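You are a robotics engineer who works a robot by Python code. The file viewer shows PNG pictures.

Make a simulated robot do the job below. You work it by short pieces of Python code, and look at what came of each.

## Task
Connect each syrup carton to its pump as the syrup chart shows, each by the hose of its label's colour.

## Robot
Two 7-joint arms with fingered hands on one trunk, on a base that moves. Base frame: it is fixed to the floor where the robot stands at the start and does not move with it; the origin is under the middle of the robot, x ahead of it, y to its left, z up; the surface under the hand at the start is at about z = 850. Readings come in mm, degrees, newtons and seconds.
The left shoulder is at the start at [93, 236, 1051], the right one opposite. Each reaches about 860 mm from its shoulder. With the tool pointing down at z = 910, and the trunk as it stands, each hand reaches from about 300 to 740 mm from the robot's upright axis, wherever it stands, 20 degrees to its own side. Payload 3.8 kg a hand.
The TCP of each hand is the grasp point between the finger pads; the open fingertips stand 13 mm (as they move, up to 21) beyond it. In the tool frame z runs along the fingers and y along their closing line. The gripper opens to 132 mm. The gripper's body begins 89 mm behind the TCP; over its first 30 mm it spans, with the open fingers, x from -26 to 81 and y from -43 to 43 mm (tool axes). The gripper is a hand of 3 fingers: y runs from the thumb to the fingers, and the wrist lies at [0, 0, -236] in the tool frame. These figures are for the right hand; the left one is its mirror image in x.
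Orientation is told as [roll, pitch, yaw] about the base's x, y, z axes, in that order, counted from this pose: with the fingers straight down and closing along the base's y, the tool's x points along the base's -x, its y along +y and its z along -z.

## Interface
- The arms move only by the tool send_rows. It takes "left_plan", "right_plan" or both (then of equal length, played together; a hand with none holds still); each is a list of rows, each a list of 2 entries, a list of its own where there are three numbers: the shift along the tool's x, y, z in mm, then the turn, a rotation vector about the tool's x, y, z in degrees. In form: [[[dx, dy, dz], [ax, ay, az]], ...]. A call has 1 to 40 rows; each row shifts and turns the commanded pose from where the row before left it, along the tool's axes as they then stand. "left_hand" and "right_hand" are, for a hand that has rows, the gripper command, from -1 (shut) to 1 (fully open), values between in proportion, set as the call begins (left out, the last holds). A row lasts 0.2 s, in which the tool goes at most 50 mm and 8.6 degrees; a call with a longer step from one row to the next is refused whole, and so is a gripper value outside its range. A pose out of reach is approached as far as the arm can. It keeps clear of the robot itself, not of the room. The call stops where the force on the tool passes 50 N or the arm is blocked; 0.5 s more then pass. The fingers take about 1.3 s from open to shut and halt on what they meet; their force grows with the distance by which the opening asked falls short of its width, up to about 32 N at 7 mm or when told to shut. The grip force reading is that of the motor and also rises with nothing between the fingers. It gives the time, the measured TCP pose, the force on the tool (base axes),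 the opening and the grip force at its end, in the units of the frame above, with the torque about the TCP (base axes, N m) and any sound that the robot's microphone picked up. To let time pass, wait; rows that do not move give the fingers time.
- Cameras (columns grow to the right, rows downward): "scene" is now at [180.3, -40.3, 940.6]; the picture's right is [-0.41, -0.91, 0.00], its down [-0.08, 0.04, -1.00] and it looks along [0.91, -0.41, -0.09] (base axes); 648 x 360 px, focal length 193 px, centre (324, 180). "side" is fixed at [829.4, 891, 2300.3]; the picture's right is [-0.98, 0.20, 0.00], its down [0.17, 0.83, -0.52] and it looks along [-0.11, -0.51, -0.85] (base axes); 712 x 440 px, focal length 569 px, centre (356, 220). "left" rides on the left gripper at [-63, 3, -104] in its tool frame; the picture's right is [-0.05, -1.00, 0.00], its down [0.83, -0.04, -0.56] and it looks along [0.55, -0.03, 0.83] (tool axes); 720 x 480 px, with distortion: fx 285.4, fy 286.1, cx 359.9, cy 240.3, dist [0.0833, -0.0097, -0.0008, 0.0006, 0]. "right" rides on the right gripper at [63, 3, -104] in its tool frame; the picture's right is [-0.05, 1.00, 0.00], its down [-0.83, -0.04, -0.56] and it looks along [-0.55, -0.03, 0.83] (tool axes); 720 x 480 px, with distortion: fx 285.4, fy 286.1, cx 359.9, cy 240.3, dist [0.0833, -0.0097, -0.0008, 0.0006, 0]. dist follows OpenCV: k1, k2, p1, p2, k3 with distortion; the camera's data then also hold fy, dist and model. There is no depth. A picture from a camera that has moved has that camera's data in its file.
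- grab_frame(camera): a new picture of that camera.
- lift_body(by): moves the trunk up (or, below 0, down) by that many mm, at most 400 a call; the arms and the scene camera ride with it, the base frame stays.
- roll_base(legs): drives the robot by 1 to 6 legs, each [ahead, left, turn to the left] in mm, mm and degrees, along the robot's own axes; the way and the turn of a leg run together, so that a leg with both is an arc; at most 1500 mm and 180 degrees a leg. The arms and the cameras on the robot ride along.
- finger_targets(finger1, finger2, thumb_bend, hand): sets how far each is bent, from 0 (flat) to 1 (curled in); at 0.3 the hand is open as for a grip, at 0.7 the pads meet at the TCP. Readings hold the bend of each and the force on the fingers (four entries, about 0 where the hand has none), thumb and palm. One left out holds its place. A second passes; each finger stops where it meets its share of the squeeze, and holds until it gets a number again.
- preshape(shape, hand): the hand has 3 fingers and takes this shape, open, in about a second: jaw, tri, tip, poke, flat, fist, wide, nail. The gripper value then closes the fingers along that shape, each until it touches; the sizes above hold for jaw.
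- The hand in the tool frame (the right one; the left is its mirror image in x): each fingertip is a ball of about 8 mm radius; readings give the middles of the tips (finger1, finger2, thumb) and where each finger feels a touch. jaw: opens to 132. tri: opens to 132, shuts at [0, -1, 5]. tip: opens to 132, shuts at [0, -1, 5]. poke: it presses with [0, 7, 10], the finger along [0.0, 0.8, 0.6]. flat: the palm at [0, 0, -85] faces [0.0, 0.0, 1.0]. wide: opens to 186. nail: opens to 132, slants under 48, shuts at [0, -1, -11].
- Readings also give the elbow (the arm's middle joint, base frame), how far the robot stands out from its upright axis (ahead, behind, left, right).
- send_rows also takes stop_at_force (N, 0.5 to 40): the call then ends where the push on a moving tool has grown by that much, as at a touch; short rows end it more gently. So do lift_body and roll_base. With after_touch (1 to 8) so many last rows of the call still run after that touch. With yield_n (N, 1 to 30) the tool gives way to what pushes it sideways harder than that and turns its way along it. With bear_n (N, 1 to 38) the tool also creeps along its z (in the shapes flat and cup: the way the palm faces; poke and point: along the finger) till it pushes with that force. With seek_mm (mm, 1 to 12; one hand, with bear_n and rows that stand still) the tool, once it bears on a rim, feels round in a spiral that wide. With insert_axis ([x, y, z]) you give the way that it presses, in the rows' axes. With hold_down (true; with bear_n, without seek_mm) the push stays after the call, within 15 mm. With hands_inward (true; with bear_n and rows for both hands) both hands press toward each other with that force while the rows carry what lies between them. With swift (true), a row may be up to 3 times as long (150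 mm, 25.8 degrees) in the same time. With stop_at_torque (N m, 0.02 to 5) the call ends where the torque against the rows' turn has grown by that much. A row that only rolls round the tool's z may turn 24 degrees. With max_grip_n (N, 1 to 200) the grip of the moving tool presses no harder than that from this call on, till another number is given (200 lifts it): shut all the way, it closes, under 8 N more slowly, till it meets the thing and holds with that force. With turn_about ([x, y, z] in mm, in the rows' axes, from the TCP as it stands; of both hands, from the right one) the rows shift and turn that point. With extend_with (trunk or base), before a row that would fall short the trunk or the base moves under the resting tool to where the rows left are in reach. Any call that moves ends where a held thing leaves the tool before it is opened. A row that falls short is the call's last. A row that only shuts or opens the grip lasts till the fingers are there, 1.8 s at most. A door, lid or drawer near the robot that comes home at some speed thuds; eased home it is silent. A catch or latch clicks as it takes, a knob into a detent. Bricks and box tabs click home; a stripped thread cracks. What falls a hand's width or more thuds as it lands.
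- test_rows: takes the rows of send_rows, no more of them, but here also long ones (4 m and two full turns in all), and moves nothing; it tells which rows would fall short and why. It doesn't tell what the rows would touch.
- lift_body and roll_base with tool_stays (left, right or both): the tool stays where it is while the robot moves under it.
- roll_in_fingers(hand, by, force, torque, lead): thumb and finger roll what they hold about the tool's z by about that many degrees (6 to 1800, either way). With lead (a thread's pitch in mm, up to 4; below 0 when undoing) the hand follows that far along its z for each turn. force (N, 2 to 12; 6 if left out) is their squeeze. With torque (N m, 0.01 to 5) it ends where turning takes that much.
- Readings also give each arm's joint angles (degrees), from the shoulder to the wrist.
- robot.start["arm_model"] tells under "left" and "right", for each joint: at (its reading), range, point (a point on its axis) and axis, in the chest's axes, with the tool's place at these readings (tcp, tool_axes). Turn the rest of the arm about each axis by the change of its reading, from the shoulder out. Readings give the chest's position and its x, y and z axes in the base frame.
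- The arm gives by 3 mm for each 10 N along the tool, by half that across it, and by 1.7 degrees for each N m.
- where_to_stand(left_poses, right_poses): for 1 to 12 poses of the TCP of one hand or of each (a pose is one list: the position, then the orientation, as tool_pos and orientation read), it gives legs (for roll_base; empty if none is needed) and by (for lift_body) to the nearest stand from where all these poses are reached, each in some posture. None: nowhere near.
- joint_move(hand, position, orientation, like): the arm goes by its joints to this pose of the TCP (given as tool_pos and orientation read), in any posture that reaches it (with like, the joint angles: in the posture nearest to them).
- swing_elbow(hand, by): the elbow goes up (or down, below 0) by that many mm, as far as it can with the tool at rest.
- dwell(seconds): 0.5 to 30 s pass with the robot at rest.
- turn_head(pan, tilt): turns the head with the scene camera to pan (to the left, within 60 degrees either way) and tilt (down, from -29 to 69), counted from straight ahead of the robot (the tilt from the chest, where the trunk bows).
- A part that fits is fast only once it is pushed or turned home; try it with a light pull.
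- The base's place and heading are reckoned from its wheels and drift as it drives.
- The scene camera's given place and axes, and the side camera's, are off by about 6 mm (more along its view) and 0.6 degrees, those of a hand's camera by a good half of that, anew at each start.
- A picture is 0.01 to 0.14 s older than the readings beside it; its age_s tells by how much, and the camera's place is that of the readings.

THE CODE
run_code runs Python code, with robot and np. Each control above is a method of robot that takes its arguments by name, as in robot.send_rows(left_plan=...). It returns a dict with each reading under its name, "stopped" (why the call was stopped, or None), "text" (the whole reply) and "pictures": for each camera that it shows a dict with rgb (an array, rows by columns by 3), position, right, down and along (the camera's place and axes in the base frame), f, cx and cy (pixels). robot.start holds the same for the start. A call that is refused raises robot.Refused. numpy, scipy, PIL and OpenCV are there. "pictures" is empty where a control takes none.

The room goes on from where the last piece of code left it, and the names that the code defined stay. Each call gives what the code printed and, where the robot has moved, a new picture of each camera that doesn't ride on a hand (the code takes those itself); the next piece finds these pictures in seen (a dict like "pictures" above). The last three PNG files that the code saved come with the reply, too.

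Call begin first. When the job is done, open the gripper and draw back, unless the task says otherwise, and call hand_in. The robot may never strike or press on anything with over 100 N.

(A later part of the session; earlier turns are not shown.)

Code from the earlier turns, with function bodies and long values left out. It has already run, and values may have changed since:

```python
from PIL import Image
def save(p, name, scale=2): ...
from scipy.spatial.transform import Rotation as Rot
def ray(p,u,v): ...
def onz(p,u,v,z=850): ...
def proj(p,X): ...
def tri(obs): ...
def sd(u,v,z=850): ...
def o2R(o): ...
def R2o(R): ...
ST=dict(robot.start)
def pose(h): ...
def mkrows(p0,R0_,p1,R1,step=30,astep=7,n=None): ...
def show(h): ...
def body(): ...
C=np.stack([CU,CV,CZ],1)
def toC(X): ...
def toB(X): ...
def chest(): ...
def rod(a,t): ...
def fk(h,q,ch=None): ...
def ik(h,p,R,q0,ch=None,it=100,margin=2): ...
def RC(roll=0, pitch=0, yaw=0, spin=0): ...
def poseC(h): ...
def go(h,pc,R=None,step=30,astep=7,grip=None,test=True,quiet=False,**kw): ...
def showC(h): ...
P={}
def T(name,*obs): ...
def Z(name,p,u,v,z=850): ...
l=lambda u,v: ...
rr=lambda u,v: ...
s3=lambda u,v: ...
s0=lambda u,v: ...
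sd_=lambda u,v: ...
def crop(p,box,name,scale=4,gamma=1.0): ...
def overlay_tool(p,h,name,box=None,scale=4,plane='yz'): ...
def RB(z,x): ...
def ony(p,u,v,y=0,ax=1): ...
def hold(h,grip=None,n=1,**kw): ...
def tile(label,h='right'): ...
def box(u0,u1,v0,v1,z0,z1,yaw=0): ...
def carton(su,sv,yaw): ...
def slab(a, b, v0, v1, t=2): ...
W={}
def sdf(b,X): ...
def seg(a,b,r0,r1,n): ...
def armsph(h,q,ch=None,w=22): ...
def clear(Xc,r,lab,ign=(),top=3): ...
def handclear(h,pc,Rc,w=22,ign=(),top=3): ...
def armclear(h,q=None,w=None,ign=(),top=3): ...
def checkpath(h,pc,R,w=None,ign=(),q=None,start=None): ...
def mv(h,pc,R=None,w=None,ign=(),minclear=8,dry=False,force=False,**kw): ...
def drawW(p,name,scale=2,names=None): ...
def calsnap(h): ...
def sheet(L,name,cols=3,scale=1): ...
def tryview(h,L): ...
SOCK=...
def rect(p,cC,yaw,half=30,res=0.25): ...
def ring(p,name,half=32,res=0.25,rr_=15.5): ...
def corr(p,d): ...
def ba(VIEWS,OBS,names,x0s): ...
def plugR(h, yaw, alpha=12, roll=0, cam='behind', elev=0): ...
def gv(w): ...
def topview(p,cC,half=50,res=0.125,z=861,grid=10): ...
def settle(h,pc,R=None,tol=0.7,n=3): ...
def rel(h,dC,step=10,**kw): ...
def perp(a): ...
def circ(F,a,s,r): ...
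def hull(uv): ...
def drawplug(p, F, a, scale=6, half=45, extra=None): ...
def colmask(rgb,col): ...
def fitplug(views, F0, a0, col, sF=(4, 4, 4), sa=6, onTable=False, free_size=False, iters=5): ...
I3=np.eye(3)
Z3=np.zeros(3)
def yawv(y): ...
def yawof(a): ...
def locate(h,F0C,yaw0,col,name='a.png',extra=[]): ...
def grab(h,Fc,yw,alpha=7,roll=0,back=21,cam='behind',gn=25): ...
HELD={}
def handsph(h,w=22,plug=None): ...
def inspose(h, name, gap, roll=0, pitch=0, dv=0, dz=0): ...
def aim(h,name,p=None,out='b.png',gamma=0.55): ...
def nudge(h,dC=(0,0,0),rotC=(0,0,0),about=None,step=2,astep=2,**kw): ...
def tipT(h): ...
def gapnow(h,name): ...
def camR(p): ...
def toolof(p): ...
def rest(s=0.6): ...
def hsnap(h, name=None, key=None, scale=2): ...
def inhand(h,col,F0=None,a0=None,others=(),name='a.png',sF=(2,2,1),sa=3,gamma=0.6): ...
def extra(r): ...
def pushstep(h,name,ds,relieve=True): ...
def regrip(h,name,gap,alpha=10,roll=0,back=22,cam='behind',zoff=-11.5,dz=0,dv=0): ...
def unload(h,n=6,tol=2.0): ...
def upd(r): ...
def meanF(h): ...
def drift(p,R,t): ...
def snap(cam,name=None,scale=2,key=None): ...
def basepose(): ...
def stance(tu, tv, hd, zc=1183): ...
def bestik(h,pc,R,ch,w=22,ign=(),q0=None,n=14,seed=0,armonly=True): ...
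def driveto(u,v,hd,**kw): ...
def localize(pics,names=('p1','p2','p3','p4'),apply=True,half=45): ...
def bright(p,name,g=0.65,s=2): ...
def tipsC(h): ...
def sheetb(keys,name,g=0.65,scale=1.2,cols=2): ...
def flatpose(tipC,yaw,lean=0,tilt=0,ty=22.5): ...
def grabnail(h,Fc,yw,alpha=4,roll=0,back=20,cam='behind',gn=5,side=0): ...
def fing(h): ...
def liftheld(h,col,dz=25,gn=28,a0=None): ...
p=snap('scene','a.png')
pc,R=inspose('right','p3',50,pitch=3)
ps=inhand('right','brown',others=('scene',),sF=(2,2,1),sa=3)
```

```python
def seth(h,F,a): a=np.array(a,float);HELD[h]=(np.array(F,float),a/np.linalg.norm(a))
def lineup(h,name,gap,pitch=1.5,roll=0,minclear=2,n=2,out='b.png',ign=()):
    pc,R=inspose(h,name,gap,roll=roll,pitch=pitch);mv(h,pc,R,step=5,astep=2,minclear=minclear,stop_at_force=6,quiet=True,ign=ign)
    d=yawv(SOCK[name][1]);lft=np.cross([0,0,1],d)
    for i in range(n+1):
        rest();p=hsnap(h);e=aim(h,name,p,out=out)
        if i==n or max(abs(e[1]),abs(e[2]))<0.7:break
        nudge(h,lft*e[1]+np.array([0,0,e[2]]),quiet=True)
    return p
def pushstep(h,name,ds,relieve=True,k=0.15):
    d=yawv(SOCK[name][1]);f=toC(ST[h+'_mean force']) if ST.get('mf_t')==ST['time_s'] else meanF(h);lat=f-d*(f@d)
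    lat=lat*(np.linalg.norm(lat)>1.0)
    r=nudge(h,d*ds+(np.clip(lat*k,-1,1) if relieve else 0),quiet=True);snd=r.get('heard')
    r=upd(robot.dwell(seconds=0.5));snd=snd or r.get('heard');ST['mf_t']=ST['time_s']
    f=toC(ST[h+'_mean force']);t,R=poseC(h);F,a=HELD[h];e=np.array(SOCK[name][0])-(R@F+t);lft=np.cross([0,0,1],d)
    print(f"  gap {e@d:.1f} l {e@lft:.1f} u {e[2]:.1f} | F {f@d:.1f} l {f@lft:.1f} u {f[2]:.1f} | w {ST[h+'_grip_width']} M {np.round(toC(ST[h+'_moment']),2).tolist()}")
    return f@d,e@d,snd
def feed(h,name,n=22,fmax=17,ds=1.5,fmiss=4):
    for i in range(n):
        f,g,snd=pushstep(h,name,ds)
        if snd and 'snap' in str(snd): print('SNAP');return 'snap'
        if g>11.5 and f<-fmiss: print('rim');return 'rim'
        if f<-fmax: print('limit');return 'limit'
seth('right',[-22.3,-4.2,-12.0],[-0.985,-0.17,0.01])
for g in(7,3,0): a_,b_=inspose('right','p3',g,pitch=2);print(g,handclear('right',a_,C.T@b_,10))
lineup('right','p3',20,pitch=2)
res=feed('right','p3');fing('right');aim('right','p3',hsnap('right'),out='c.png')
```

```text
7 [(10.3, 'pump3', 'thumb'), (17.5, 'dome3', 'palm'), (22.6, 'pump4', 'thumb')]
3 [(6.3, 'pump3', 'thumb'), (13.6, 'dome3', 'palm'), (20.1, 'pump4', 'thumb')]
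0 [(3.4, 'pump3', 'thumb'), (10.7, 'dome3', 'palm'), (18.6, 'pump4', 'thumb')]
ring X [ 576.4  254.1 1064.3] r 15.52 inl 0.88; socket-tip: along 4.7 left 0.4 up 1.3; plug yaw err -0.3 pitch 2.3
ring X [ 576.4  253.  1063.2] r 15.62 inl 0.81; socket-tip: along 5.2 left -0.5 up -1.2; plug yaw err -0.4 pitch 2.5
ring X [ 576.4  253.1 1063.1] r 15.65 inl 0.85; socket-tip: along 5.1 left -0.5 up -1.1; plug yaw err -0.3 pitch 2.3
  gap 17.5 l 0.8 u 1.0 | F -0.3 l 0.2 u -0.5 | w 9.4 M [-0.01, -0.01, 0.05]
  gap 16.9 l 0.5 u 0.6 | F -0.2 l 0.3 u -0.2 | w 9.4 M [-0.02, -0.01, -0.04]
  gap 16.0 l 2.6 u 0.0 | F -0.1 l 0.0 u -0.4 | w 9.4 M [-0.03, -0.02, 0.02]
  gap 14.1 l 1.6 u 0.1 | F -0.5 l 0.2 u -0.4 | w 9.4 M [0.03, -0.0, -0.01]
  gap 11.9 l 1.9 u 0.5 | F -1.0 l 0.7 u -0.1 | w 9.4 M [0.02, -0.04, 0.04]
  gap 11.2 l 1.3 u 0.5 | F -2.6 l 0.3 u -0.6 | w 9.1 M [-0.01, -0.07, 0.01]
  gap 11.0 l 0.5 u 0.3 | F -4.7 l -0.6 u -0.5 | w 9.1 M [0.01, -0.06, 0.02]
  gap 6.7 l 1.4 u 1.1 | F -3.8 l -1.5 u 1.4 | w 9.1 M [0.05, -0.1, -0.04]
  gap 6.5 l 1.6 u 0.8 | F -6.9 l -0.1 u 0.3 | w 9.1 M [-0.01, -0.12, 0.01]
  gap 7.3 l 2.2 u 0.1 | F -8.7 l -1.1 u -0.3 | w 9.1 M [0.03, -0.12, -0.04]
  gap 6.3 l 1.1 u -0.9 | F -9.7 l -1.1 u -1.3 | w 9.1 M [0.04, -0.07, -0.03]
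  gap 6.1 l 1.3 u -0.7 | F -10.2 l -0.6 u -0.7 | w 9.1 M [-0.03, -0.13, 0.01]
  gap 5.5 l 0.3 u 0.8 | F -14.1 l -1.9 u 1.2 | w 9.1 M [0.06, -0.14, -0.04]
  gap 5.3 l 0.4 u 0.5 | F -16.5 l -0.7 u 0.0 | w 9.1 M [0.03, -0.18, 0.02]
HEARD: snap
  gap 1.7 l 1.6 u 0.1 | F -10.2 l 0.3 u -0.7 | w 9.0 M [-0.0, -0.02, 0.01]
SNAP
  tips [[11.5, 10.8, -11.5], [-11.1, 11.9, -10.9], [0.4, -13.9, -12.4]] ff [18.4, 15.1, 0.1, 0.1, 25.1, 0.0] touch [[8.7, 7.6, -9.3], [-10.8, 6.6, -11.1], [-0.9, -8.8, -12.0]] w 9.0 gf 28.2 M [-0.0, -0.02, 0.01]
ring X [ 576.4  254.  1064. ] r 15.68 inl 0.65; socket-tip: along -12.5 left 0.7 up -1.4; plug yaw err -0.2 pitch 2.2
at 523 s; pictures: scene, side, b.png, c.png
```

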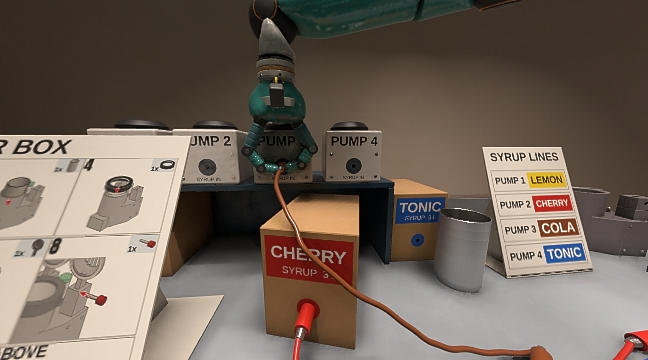

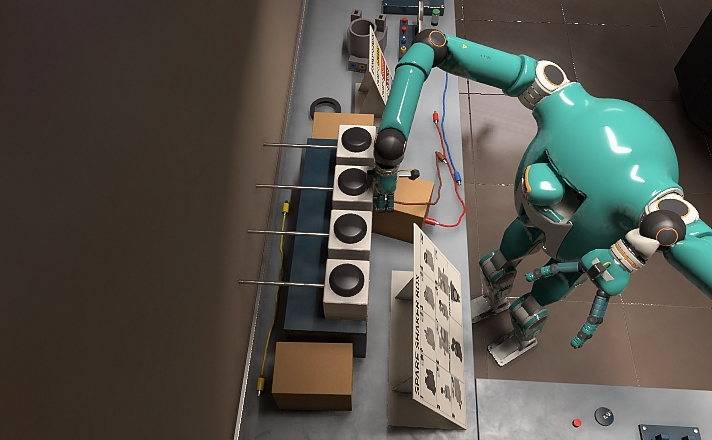

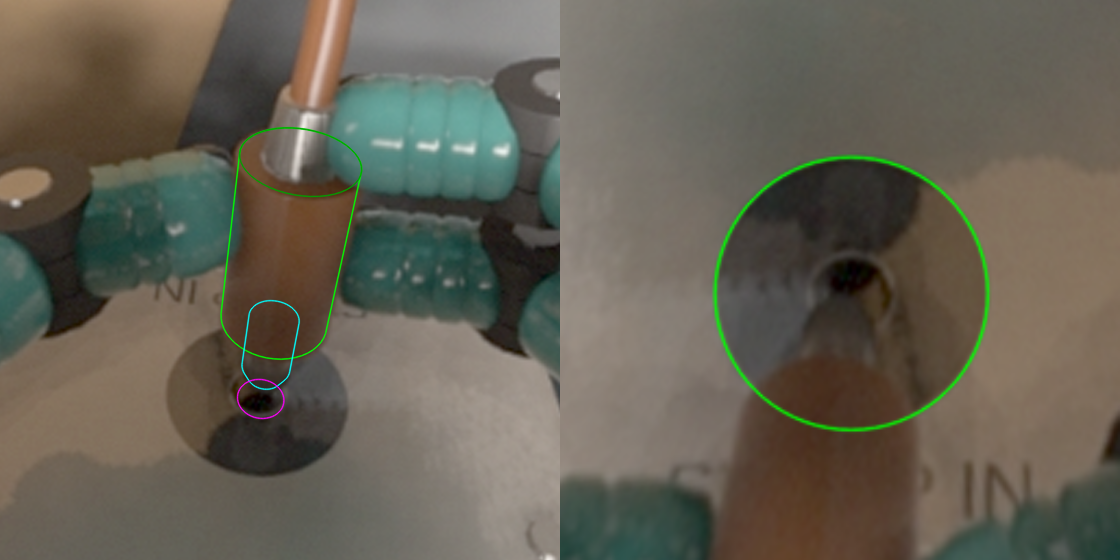

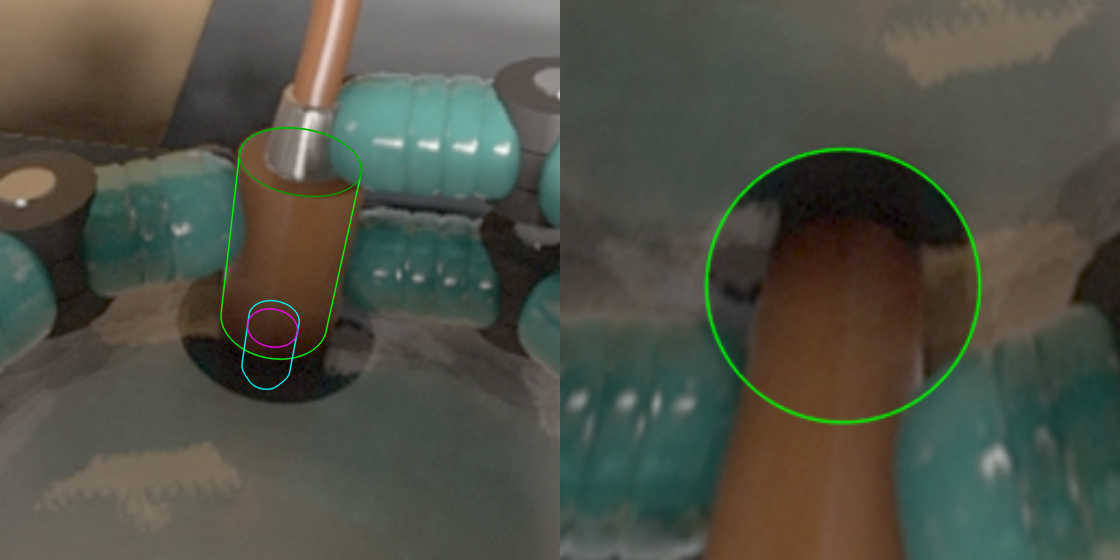

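```python
def finish(h,name,up=60,backoff=25,w=40):
    pushstep(h,name,1.5);unload(h)
    hold(h,gv(w),3);d=yawv(SOCK[name][1])
    nudge(h,-5*d+np.array([0,0,8]),step=4,quiet=True,stop_at_force=5)
    nudge(h,-backoff*d+np.array([0,0,up]),step=8,quiet=True,stop_at_force=5);rest()
def checkseat(h,name,col,pics,out='a.png'):
    c,yw=SOCK[name];d=yawv(yw)
    F,a=fitplug([(p,I3,Z3) for p in pics],toB(c),toB(d),col,sF=(2,1,1),sa=2)
    print('seat: offset',toC(F)-c,'yaw',round(yawof(toC(a))-yw,1),'pitch',round(np.degrees(a[2]),1))
    Image.fromarray(((np.hstack([drawplug(p,toB(c),toB(d),half=35) for p in pics])/255.)**0.7*255).astype(np.uint8)).save(out)
finish('right','p3');p1=hsnap('right')
mv('right',[520,170,1130],plugR('right',55,5),grip=gv(100),w=100);rest();p2=hsnap('right','r.png')
checkseat('right','p3','brown',[p1,p2])
```

```text
gap 1.6 l 1.5 u 0.1 | F -13.0 l -0.2 u -1.1 | w 9.0 M [-0.0, -0.1, 0.02]
unloaded [-0.7  1.8  0. ]
  check [(0.8, 'pump4', 'thumb', np.float64(1.0)), (8.3, 'dome4', 'thumb', np.float64(1.0)), (33.7, 'pump3', 'thumb', np.float64(0.18))] 0.3 
Traceback (most recent call last):
  File "code72", line 13, in <module>
    mv('right',[520,170,1130],plugR('right',55,5),grip=gv(100),w=100);rest();p2=hsnap('right','r.png')
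    ~~^^^^^^^^^^^^^^^^^^^^^^^^^^^^^^^^^^^^^^^^^^^^^^^^^^^^^^^^^^^^^^^
  File "code17", line 82, in mv
    if (not ok or c[0][0]<minclear) and not force: raise RuntimeError('move refused by my check')
                                                   ^^^^^^^^^^^^^^^^^^^^^^^^^^^^^^^^^^^^^^^^^^^^^^
RuntimeError: move refused by my check
at 534 s; pictures: scene, side
```

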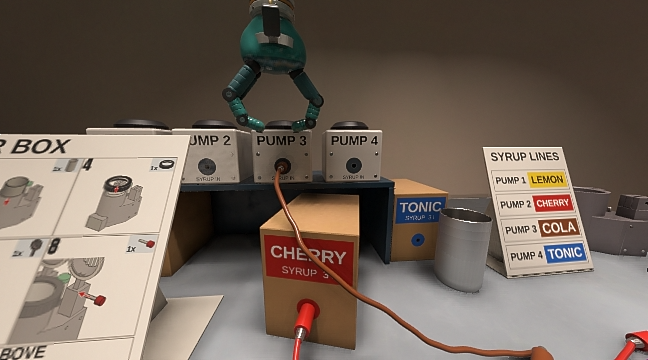

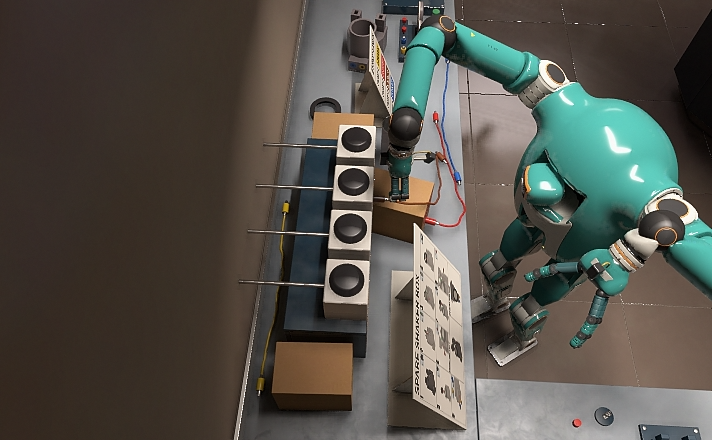

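```python
mv('right',[535,245,1185],plugR('right',30,5))
mv('right',[565,225,1190],plugR('right',85,0),grip=gv(90),w=90);rest();p2=hsnap('right','r.png')
checkseat('right','p3','brown',[p1,p2])
```

```text
check [(31.8, 'pump3', 'thumb', np.float64(0.2)), (38.9, 'pump4', 'thumb', np.float64(0.2)), (40.7, 'dome3', 'thumb', np.float64(0.6))] 0.0 
right C [ 536.   245.8 1186. ] ori [ 0.1 -5.2 30.1] F [-0.9  0.4 -0.3] w 40.3 gf 0.0 q [120.5  61.4 -87.8  84.  114.3 -94.4 -42.6] elbC [ 434.2  -45.1 1363.4]
  check [(25.3, 'dome3', 'thumb', np.float64(0.92)), (40.4, 'pump3', 'thumb', np.float64(0.15)), (47.8, 'pump4', 'thumb', np.float64(0.08))] 0.3 
right C [ 564.5  226.9 1190.3] ori [ 0.2  0.2 85. ] F [ 1.1 -0.6 -0.1] w 87.8 gf 0.2 q [ 115.8   59.   -82.7   72.5  112.8 -103.3 -105. ] elbC [ 442.7  -35.1 1350.4]
fit n [45, 53] rms 0.81 sd [0.1 0.2 0.4 0.6 1.2] L,r 29.99 8.29
seat: offset [-2.1 -1.6  2.2] yaw 0.7 pitch -3.9
at 537 s; pictures: scene, side, r.png, a.png
```

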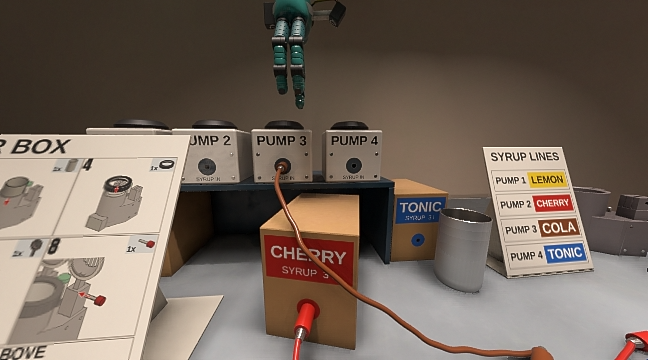

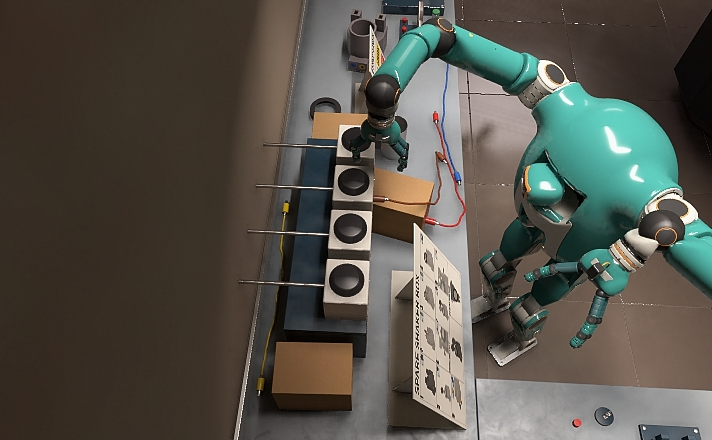

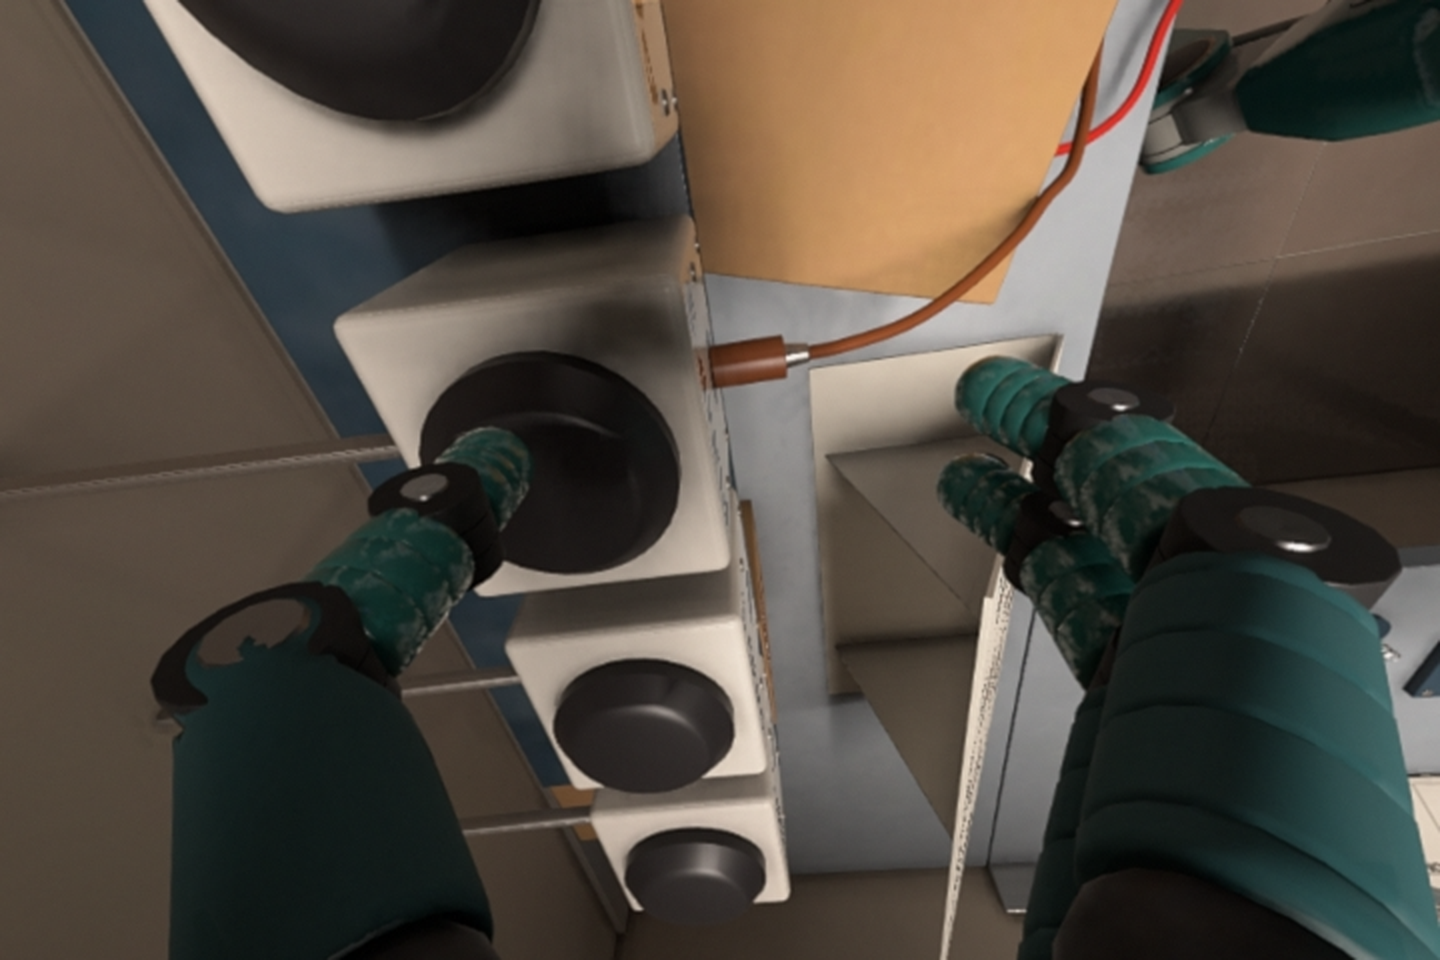

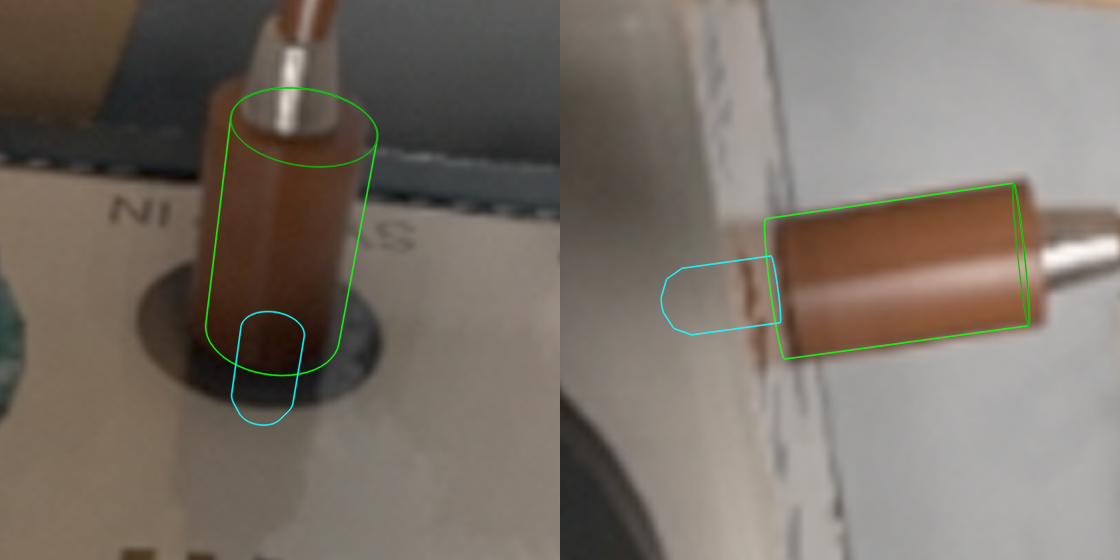

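```python
mv('right',[480,100,1180],plugR('right',40,0),w=90)
mv('right',[410,-50,1060],plugR('right',0,0),grip=1,w=132);rest();p=hsnap('right','r.png',key='t1')
def setboard(du=0,rot=0,dv=0):
    # board shifted by du (at its centre) and turned by rot degrees
    global BOARD0
    if 'BOARD0' not in globals(): BOARD0={k:W[k] for k in('board','boardbase','ribR','ribL','rib2R','rib2L')}
    Rz=Rot.from_euler('z',rot,degrees=True).as_matrix();c0=np.array([416,561,0.])
    for k,(c,R,hf) in BOARD0.items(): W[k]=(Rz@(c-c0)+c0+[du,dv,0],Rz@R,hf)
setboard(-33,-4.5)
HELD['right']=(np.array([-21.5,-4,-12.]),np.array([-0.99,-0.12,0.04])/np.linalg.norm([-0.99,-0.12,0.04]))
for g,pt in((20,0),(20,3),(5,3),(0,3),(0,6)): a_,b_=inspose('right','cola',g,pitch=pt);print(g,pt,handclear('right',a_,C.T@b_,10,top=4))
for tu,tv,hd in[(-10,260,30),(20,280,30),(0,330,20),(0,230,40),(20,380,10)]:
    ax,ch=stance(tu,tv,hd);print('stance',tu,tv,hd,ax)
    for pc,R in[inspose('right','cola',20,pitch=3),([375,-30,850],plugR('right',-120,4))]:
        o=bestik('right',np.array(pc,float),R,ch,n=8);print('   ',len(o),o[0] if o else None)
setboard()
```

```text
check [(22.7, 'dome4', 'thumb', np.float64(0.36)), (26.5, 'dome3', 'thumb', np.float64(0.09)), (38.6, 'pump4', 'thumb', np.float64(0.45))] 0.0 
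right C [ 480.4  100.1 1178.6] ori [ 0.   0.  40.3] F [-0.4 -0.1 -0.6] w 87.8 gf 0.1 q [119.4  85.7 -85.2 108.1 119.4 -99.6 -51.5] elbC [ 398.1 -177.5 1351.6]
  check [(66.8, 'pump4', 'thumb', np.float64(0.08)), (82.0, 'dome4', 'thumb', np.float64(0.08)), (97.0, 'cup', 'thumb', np.float64(1.0))] 0.0 
right C [ 409.1  -47.3 1059.2] ori [ 0.2 -0.1 -0.2] F [ 0.  -0.8  0.3] w 131.5 gf 0.1 q [117.9 120.9 -99.7 138.8 108.8 -90.6 -20.2] elbC [ 279.4 -317.1 1281.7]
20 0 [(11.3, 'pump1', 'wrist'), (13.1, 'shelftop', 'palm'), (18.1, 'cola', 'palm'), (22.3, 'shelfL', 'finger')]
20 3 [(19.3, 'shelftop', 'palm'), (22.9, 'pump1', 'wrist'), (23.1, 'cola', 'palm'), (24.5, 'shelfL', 'finger')]
5 3 [(4.3, 'shelftop', 'palm'), (7.9, 'pump1', 'wrist'), (8.1, 'cola', 'palm'), (9.7, 'shelfL', 'finger')]
0 3 [(-0.7, 'shelftop', 'palm'), (2.9, 'pump1', 'wrist'), (3.1, 'cola', 'palm'), (4.8, 'shelfL', 'finger')]
0 6 [(4.7, 'cola', 'finger'), (5.5, 'shelftop', 'palm'), (6.8, 'shelfL', 'finger'), (13.6, 'pump1', 'wrist')]
stance -10 260 30 [ 46.3 292.5   0. ]
    8 ((25.5, 'pump1', 'fore'), 41, array([ 95.8,  26.4, -90.9,  66.5,  93. , -74. ,  -7.5]), array([ 472.3,  251.6, 1197.2]))
    6 ((108.1, 'cup', 'fore'), 2, array([ 111. ,  138.1, -145. ,  141.9,   66. ,  -67. ,   87.3]), array([ 219.7, -219.3, 1231.6]))
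stance 20 280 30 [ 76.3 312.5   0. ]
    8 ((12.8, 'pump2', 'fore'), 42, array([ 96.5,  30.7, -92.2,  78.6,  91.6, -72.7,   0.7]), array([ 511.8,  251.8, 1207.9]))
    0 None
stance 0 330 20 [ 61.1 352.2   0. ]
    8 ((27.0, 'pump1', 'fore'), 25, array([ 82.6,  20.9, -67.1,  72.5,  71. , -90. , -10.8]), array([ 463.3,  242.8, 1125.1]))
    7 ((108.1, 'cup', 'fore'), 9, array([ 100. ,  125.2, -134.7,  135.3,   72.9,  -57.5,   79.6]), array([ 208.3, -174.3, 1269.2]))
stance 0 230 40 [ 49.8 271.8   0. ]
    8 ((13.2, 'pump2', 'fore'), 42, array([ 94.2,  37.8, -92.2,  75.8,  92.5, -72.8,   0.4]), array([ 510.4,  251.4, 1206.9]))
    0 None
stance 20 380 10 [ 84.  391.3   0. ]
    8 ((27.1, 'pump1', 'fore'), 36, array([ 93.6,  18.1, -83. ,  75.3,  84. , -79. , -10.1]), array([ 461. ,  248.3, 1175.2]))
    7 ((108.3, 'cup', 'fore'), 13, array([ 31.4, 114.5, -63.8, 130.7,  83. , -49.8,  74.5]), array([ 208.8, -140.2, 1294.6]))
at 541 s; pictures: scene, side, r.png
```

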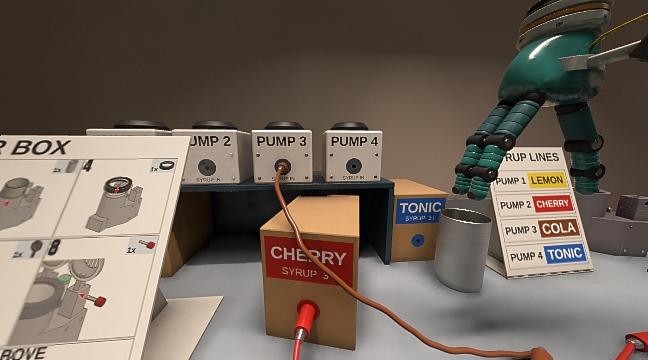

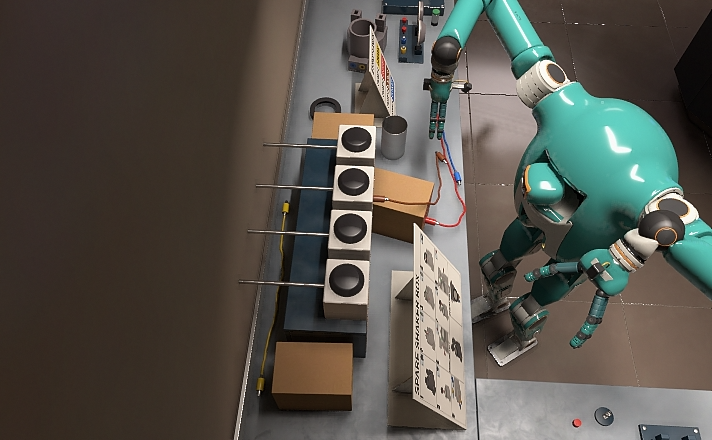

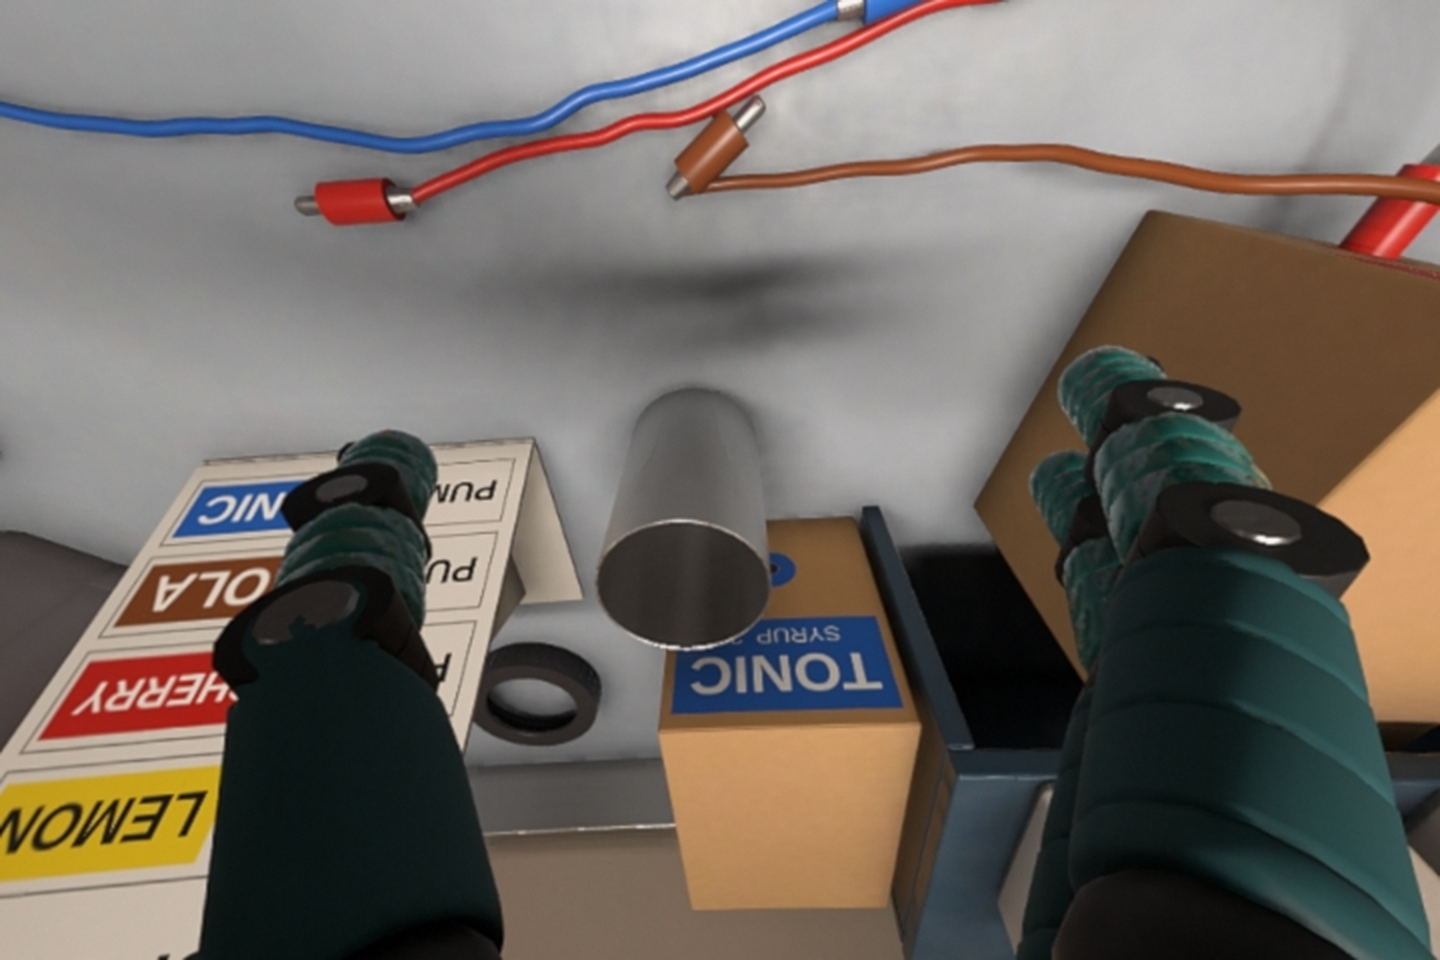

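```python
p=P['t1']
print('brown',[toC(onz(p,u/2,v/2,858)) for u,v in[(735,122),(690,180)]],'hose',[toC(onz(p,u/2,v/2,854)) for u,v in[(740,181),(800,177),(860,168),(930,160)]])
mv('right',[470,-70,1240],plugR('right',10,15),w=132)
bu,bv,bh=basepose();print(bu,bv,bh)
driveto(30,385,10)
driveto(75,388,basepose()[2],stop_at_force=10)
upd(robot.turn_head(pan=-25,tilt=8));rest()
p1=snap('scene');p2=hsnap('right');p3=hsnap('left');localize([p1,p2,p3]);showC('right');showC('left');drawW(hsnap('left'),'l.png')
```

```text
brown [array([358.3, -41.9, 858. ]), array([379.1, -63.6, 858. ])] hose [array([381.2, -40.3, 854. ]), array([381.2, -12.1, 854. ]), array([379.5,  15.5, 854. ]), array([378.6,  47. , 854. ])]
  check [(103.8, 'cup', 'thumb', np.float64(0.08)), (127.1, 'cherry', 'finger', np.float64(0.08)), (132.2, 'pump4', 'finger', np.float64(0.58))] 0.0 
right C [ 471.1  -71.8 1242.2] ori [  0.  -15.2  10. ] F [ 0.1 -0.2  0. ] w 131.5 gf 0.1 q [ 127.3  115.6  -77.4  117.6  112.9 -111.9  -38.1] elbC [ 297.  -303.1 1303.6]
12.20900835007502 158.63734289574168 30.19961194186658
legs [[0.0, 0.0, -20.2], [56.8, 219.8, 0.0]]
[ 35.9 390.2   9.4]
legs [[38.2, -8.6, 0.0]]
[ 73.4 388.    9.2]
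localize [('scene', 'p3', np.float64(15.3)), ('scene', 'p4', np.float64(15.3)), ('right', 'p3', np.float64(15.4)), ('right', 'p4', np.float64(15.3)), ('left', 'p1', np.float64(15.1)), ('left', 'p2', np.float64(15.0))] corr [0.04, -1.47, -0.45] sd [0.35, 0.44, 0.13] res [-0.2 -0.1 -0.4 -0.2  1.3 -0.5  0.9  0.2  2.8  0.1  4.1 -0.6]
base [ 74.  390.5   8.7]
right C [ 416.3    7.3 1241.4] ori [ -0.1 -15.2 -11.4] F [-0.3  0.1 -0.7] w 131.5 gf 0.1 q [ 127.3  115.6  -77.5  117.7  112.9 -111.8  -38. ] elbC [ 167.4 -144.5 1302.3]
left C [ 432.6  751.7 1277.4] ori [  0.7 -46.8   8. ] F [ 0.1 -0.8  0.8] w 131.3 gf 0.1 q [ 97.4 100.1 -44.1 127.9 -87.3  85.7 -34.1] elbC [  85.2  929.5 1316. ]
at 551 s; pictures: scene, side, l.png
```

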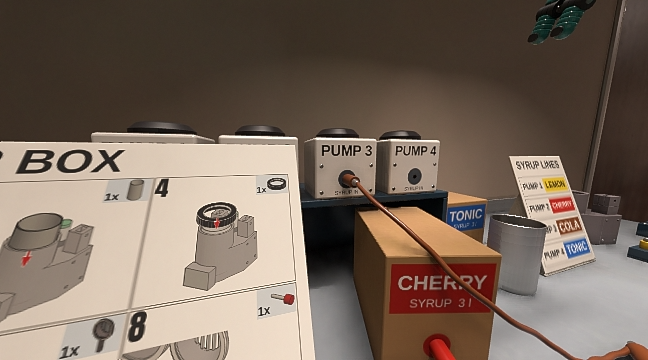

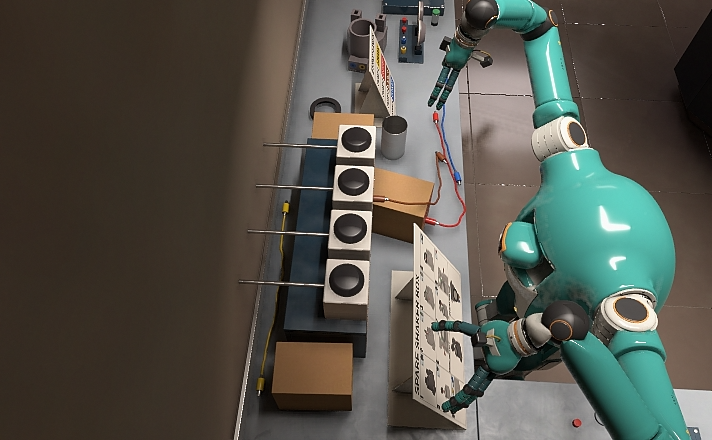

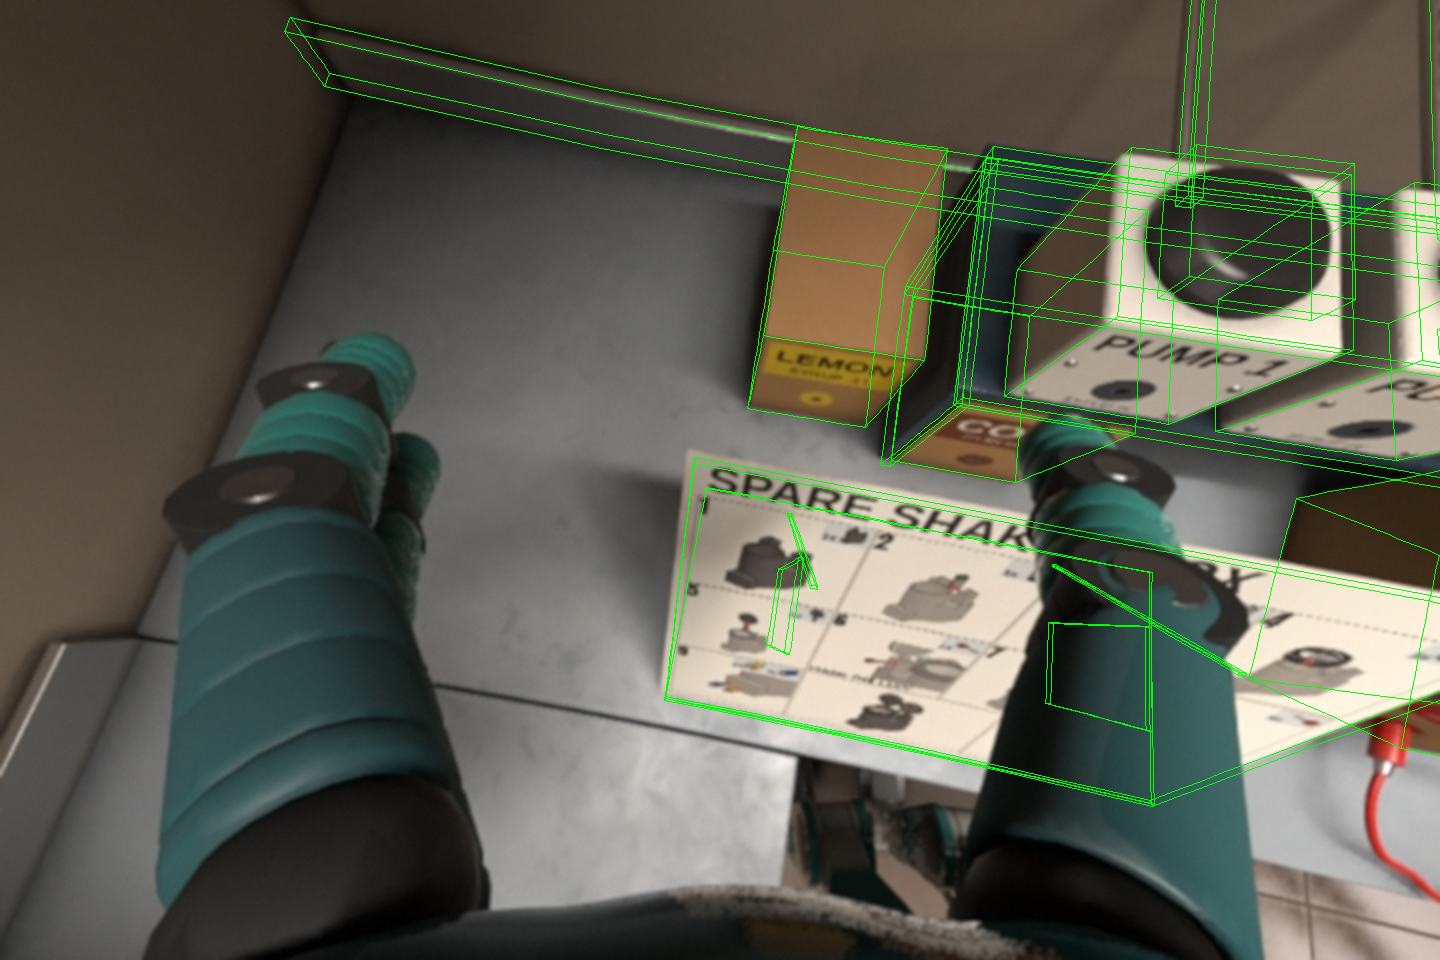

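```python
W['lwall']=box(-1500,900,1212,1400,0,2500)
mv('left',[380,800,1290],RC(0,-45,10),quiet=True)
upd(robot.preshape(shape='flat',hand='right'))
mv('right',[500,250,1230],RC(0,-10,50))
pc,Rc=flatpose([499,436,1150],90,0);mv('right',pc,C@Rc);rest();p=hsnap('right','r.png',key='t1');drawW(p,'a.png');fing('right')
pc,Rc=flatpose([499,436,895],90,0);mv('right',pc,C@Rc,dry=True)
```

```text
check [(110.9, 'dome3', 'finger', np.float64(1.0)), (111.7, 'pump3', 'finger', np.float64(1.0)), (118.2, 'board', 'finger', np.float64(1.0))] 0.0 
right C [ 498.2  251.5 1230.9] ori [ -0.1 -10.4  49.9] F [0.2 0.6 0.3] w 0.0 gf 0.1 q [121.4  77.1 -77.5 103.9 120.7 -95.4 -74.2] elbC [ 336.8  -30.7 1367.1]
  check [(35.7, 'board', 'finger', np.float64(1.0)), (74.6, 'pump2', 'finger', np.float64(1.0)), (78.0, 'pump1', 'finger', np.float64(1.0))] 0.0 
right C [ 520.4  435.5 1165. ] ori [-0.2  0.1 90.1] F [-0.8  0.6  0.1] w 0.0 gf 0.1 q [ 118.    40.1  -78.2   80.2  115.   -97.1 -104.5] elbC [ 420.2  158.3 1353.8]
  tips [[11.8, 22.1, 15.8], [-12.0, 21.8, 16.0], [0.1, 20.2, 3.3]] ff [0.0, 0.0, 0.0, 0.0, 0.0, 0.0] touch [[9.5, 8.6, -11.1], [-11.6, 6.9, -10.6], [-1.4, -9.0, -12.5]] w 0.0 gf 0.0 M [0.01, 0.02, 0.01]
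  check [(2.7, 'shelftop', 'palm', np.float64(1.0)), (3.3, 'board', 'palm', np.float64(0.62)), (4.8, 'ribR', 'finger', np.float64(1.0))] 0.3 
  q [ 97.4  34.9 -90.4  90.1  96.2 -73.7 -97.6]
at 560 s; pictures: scene, side, r.png, a.png
```

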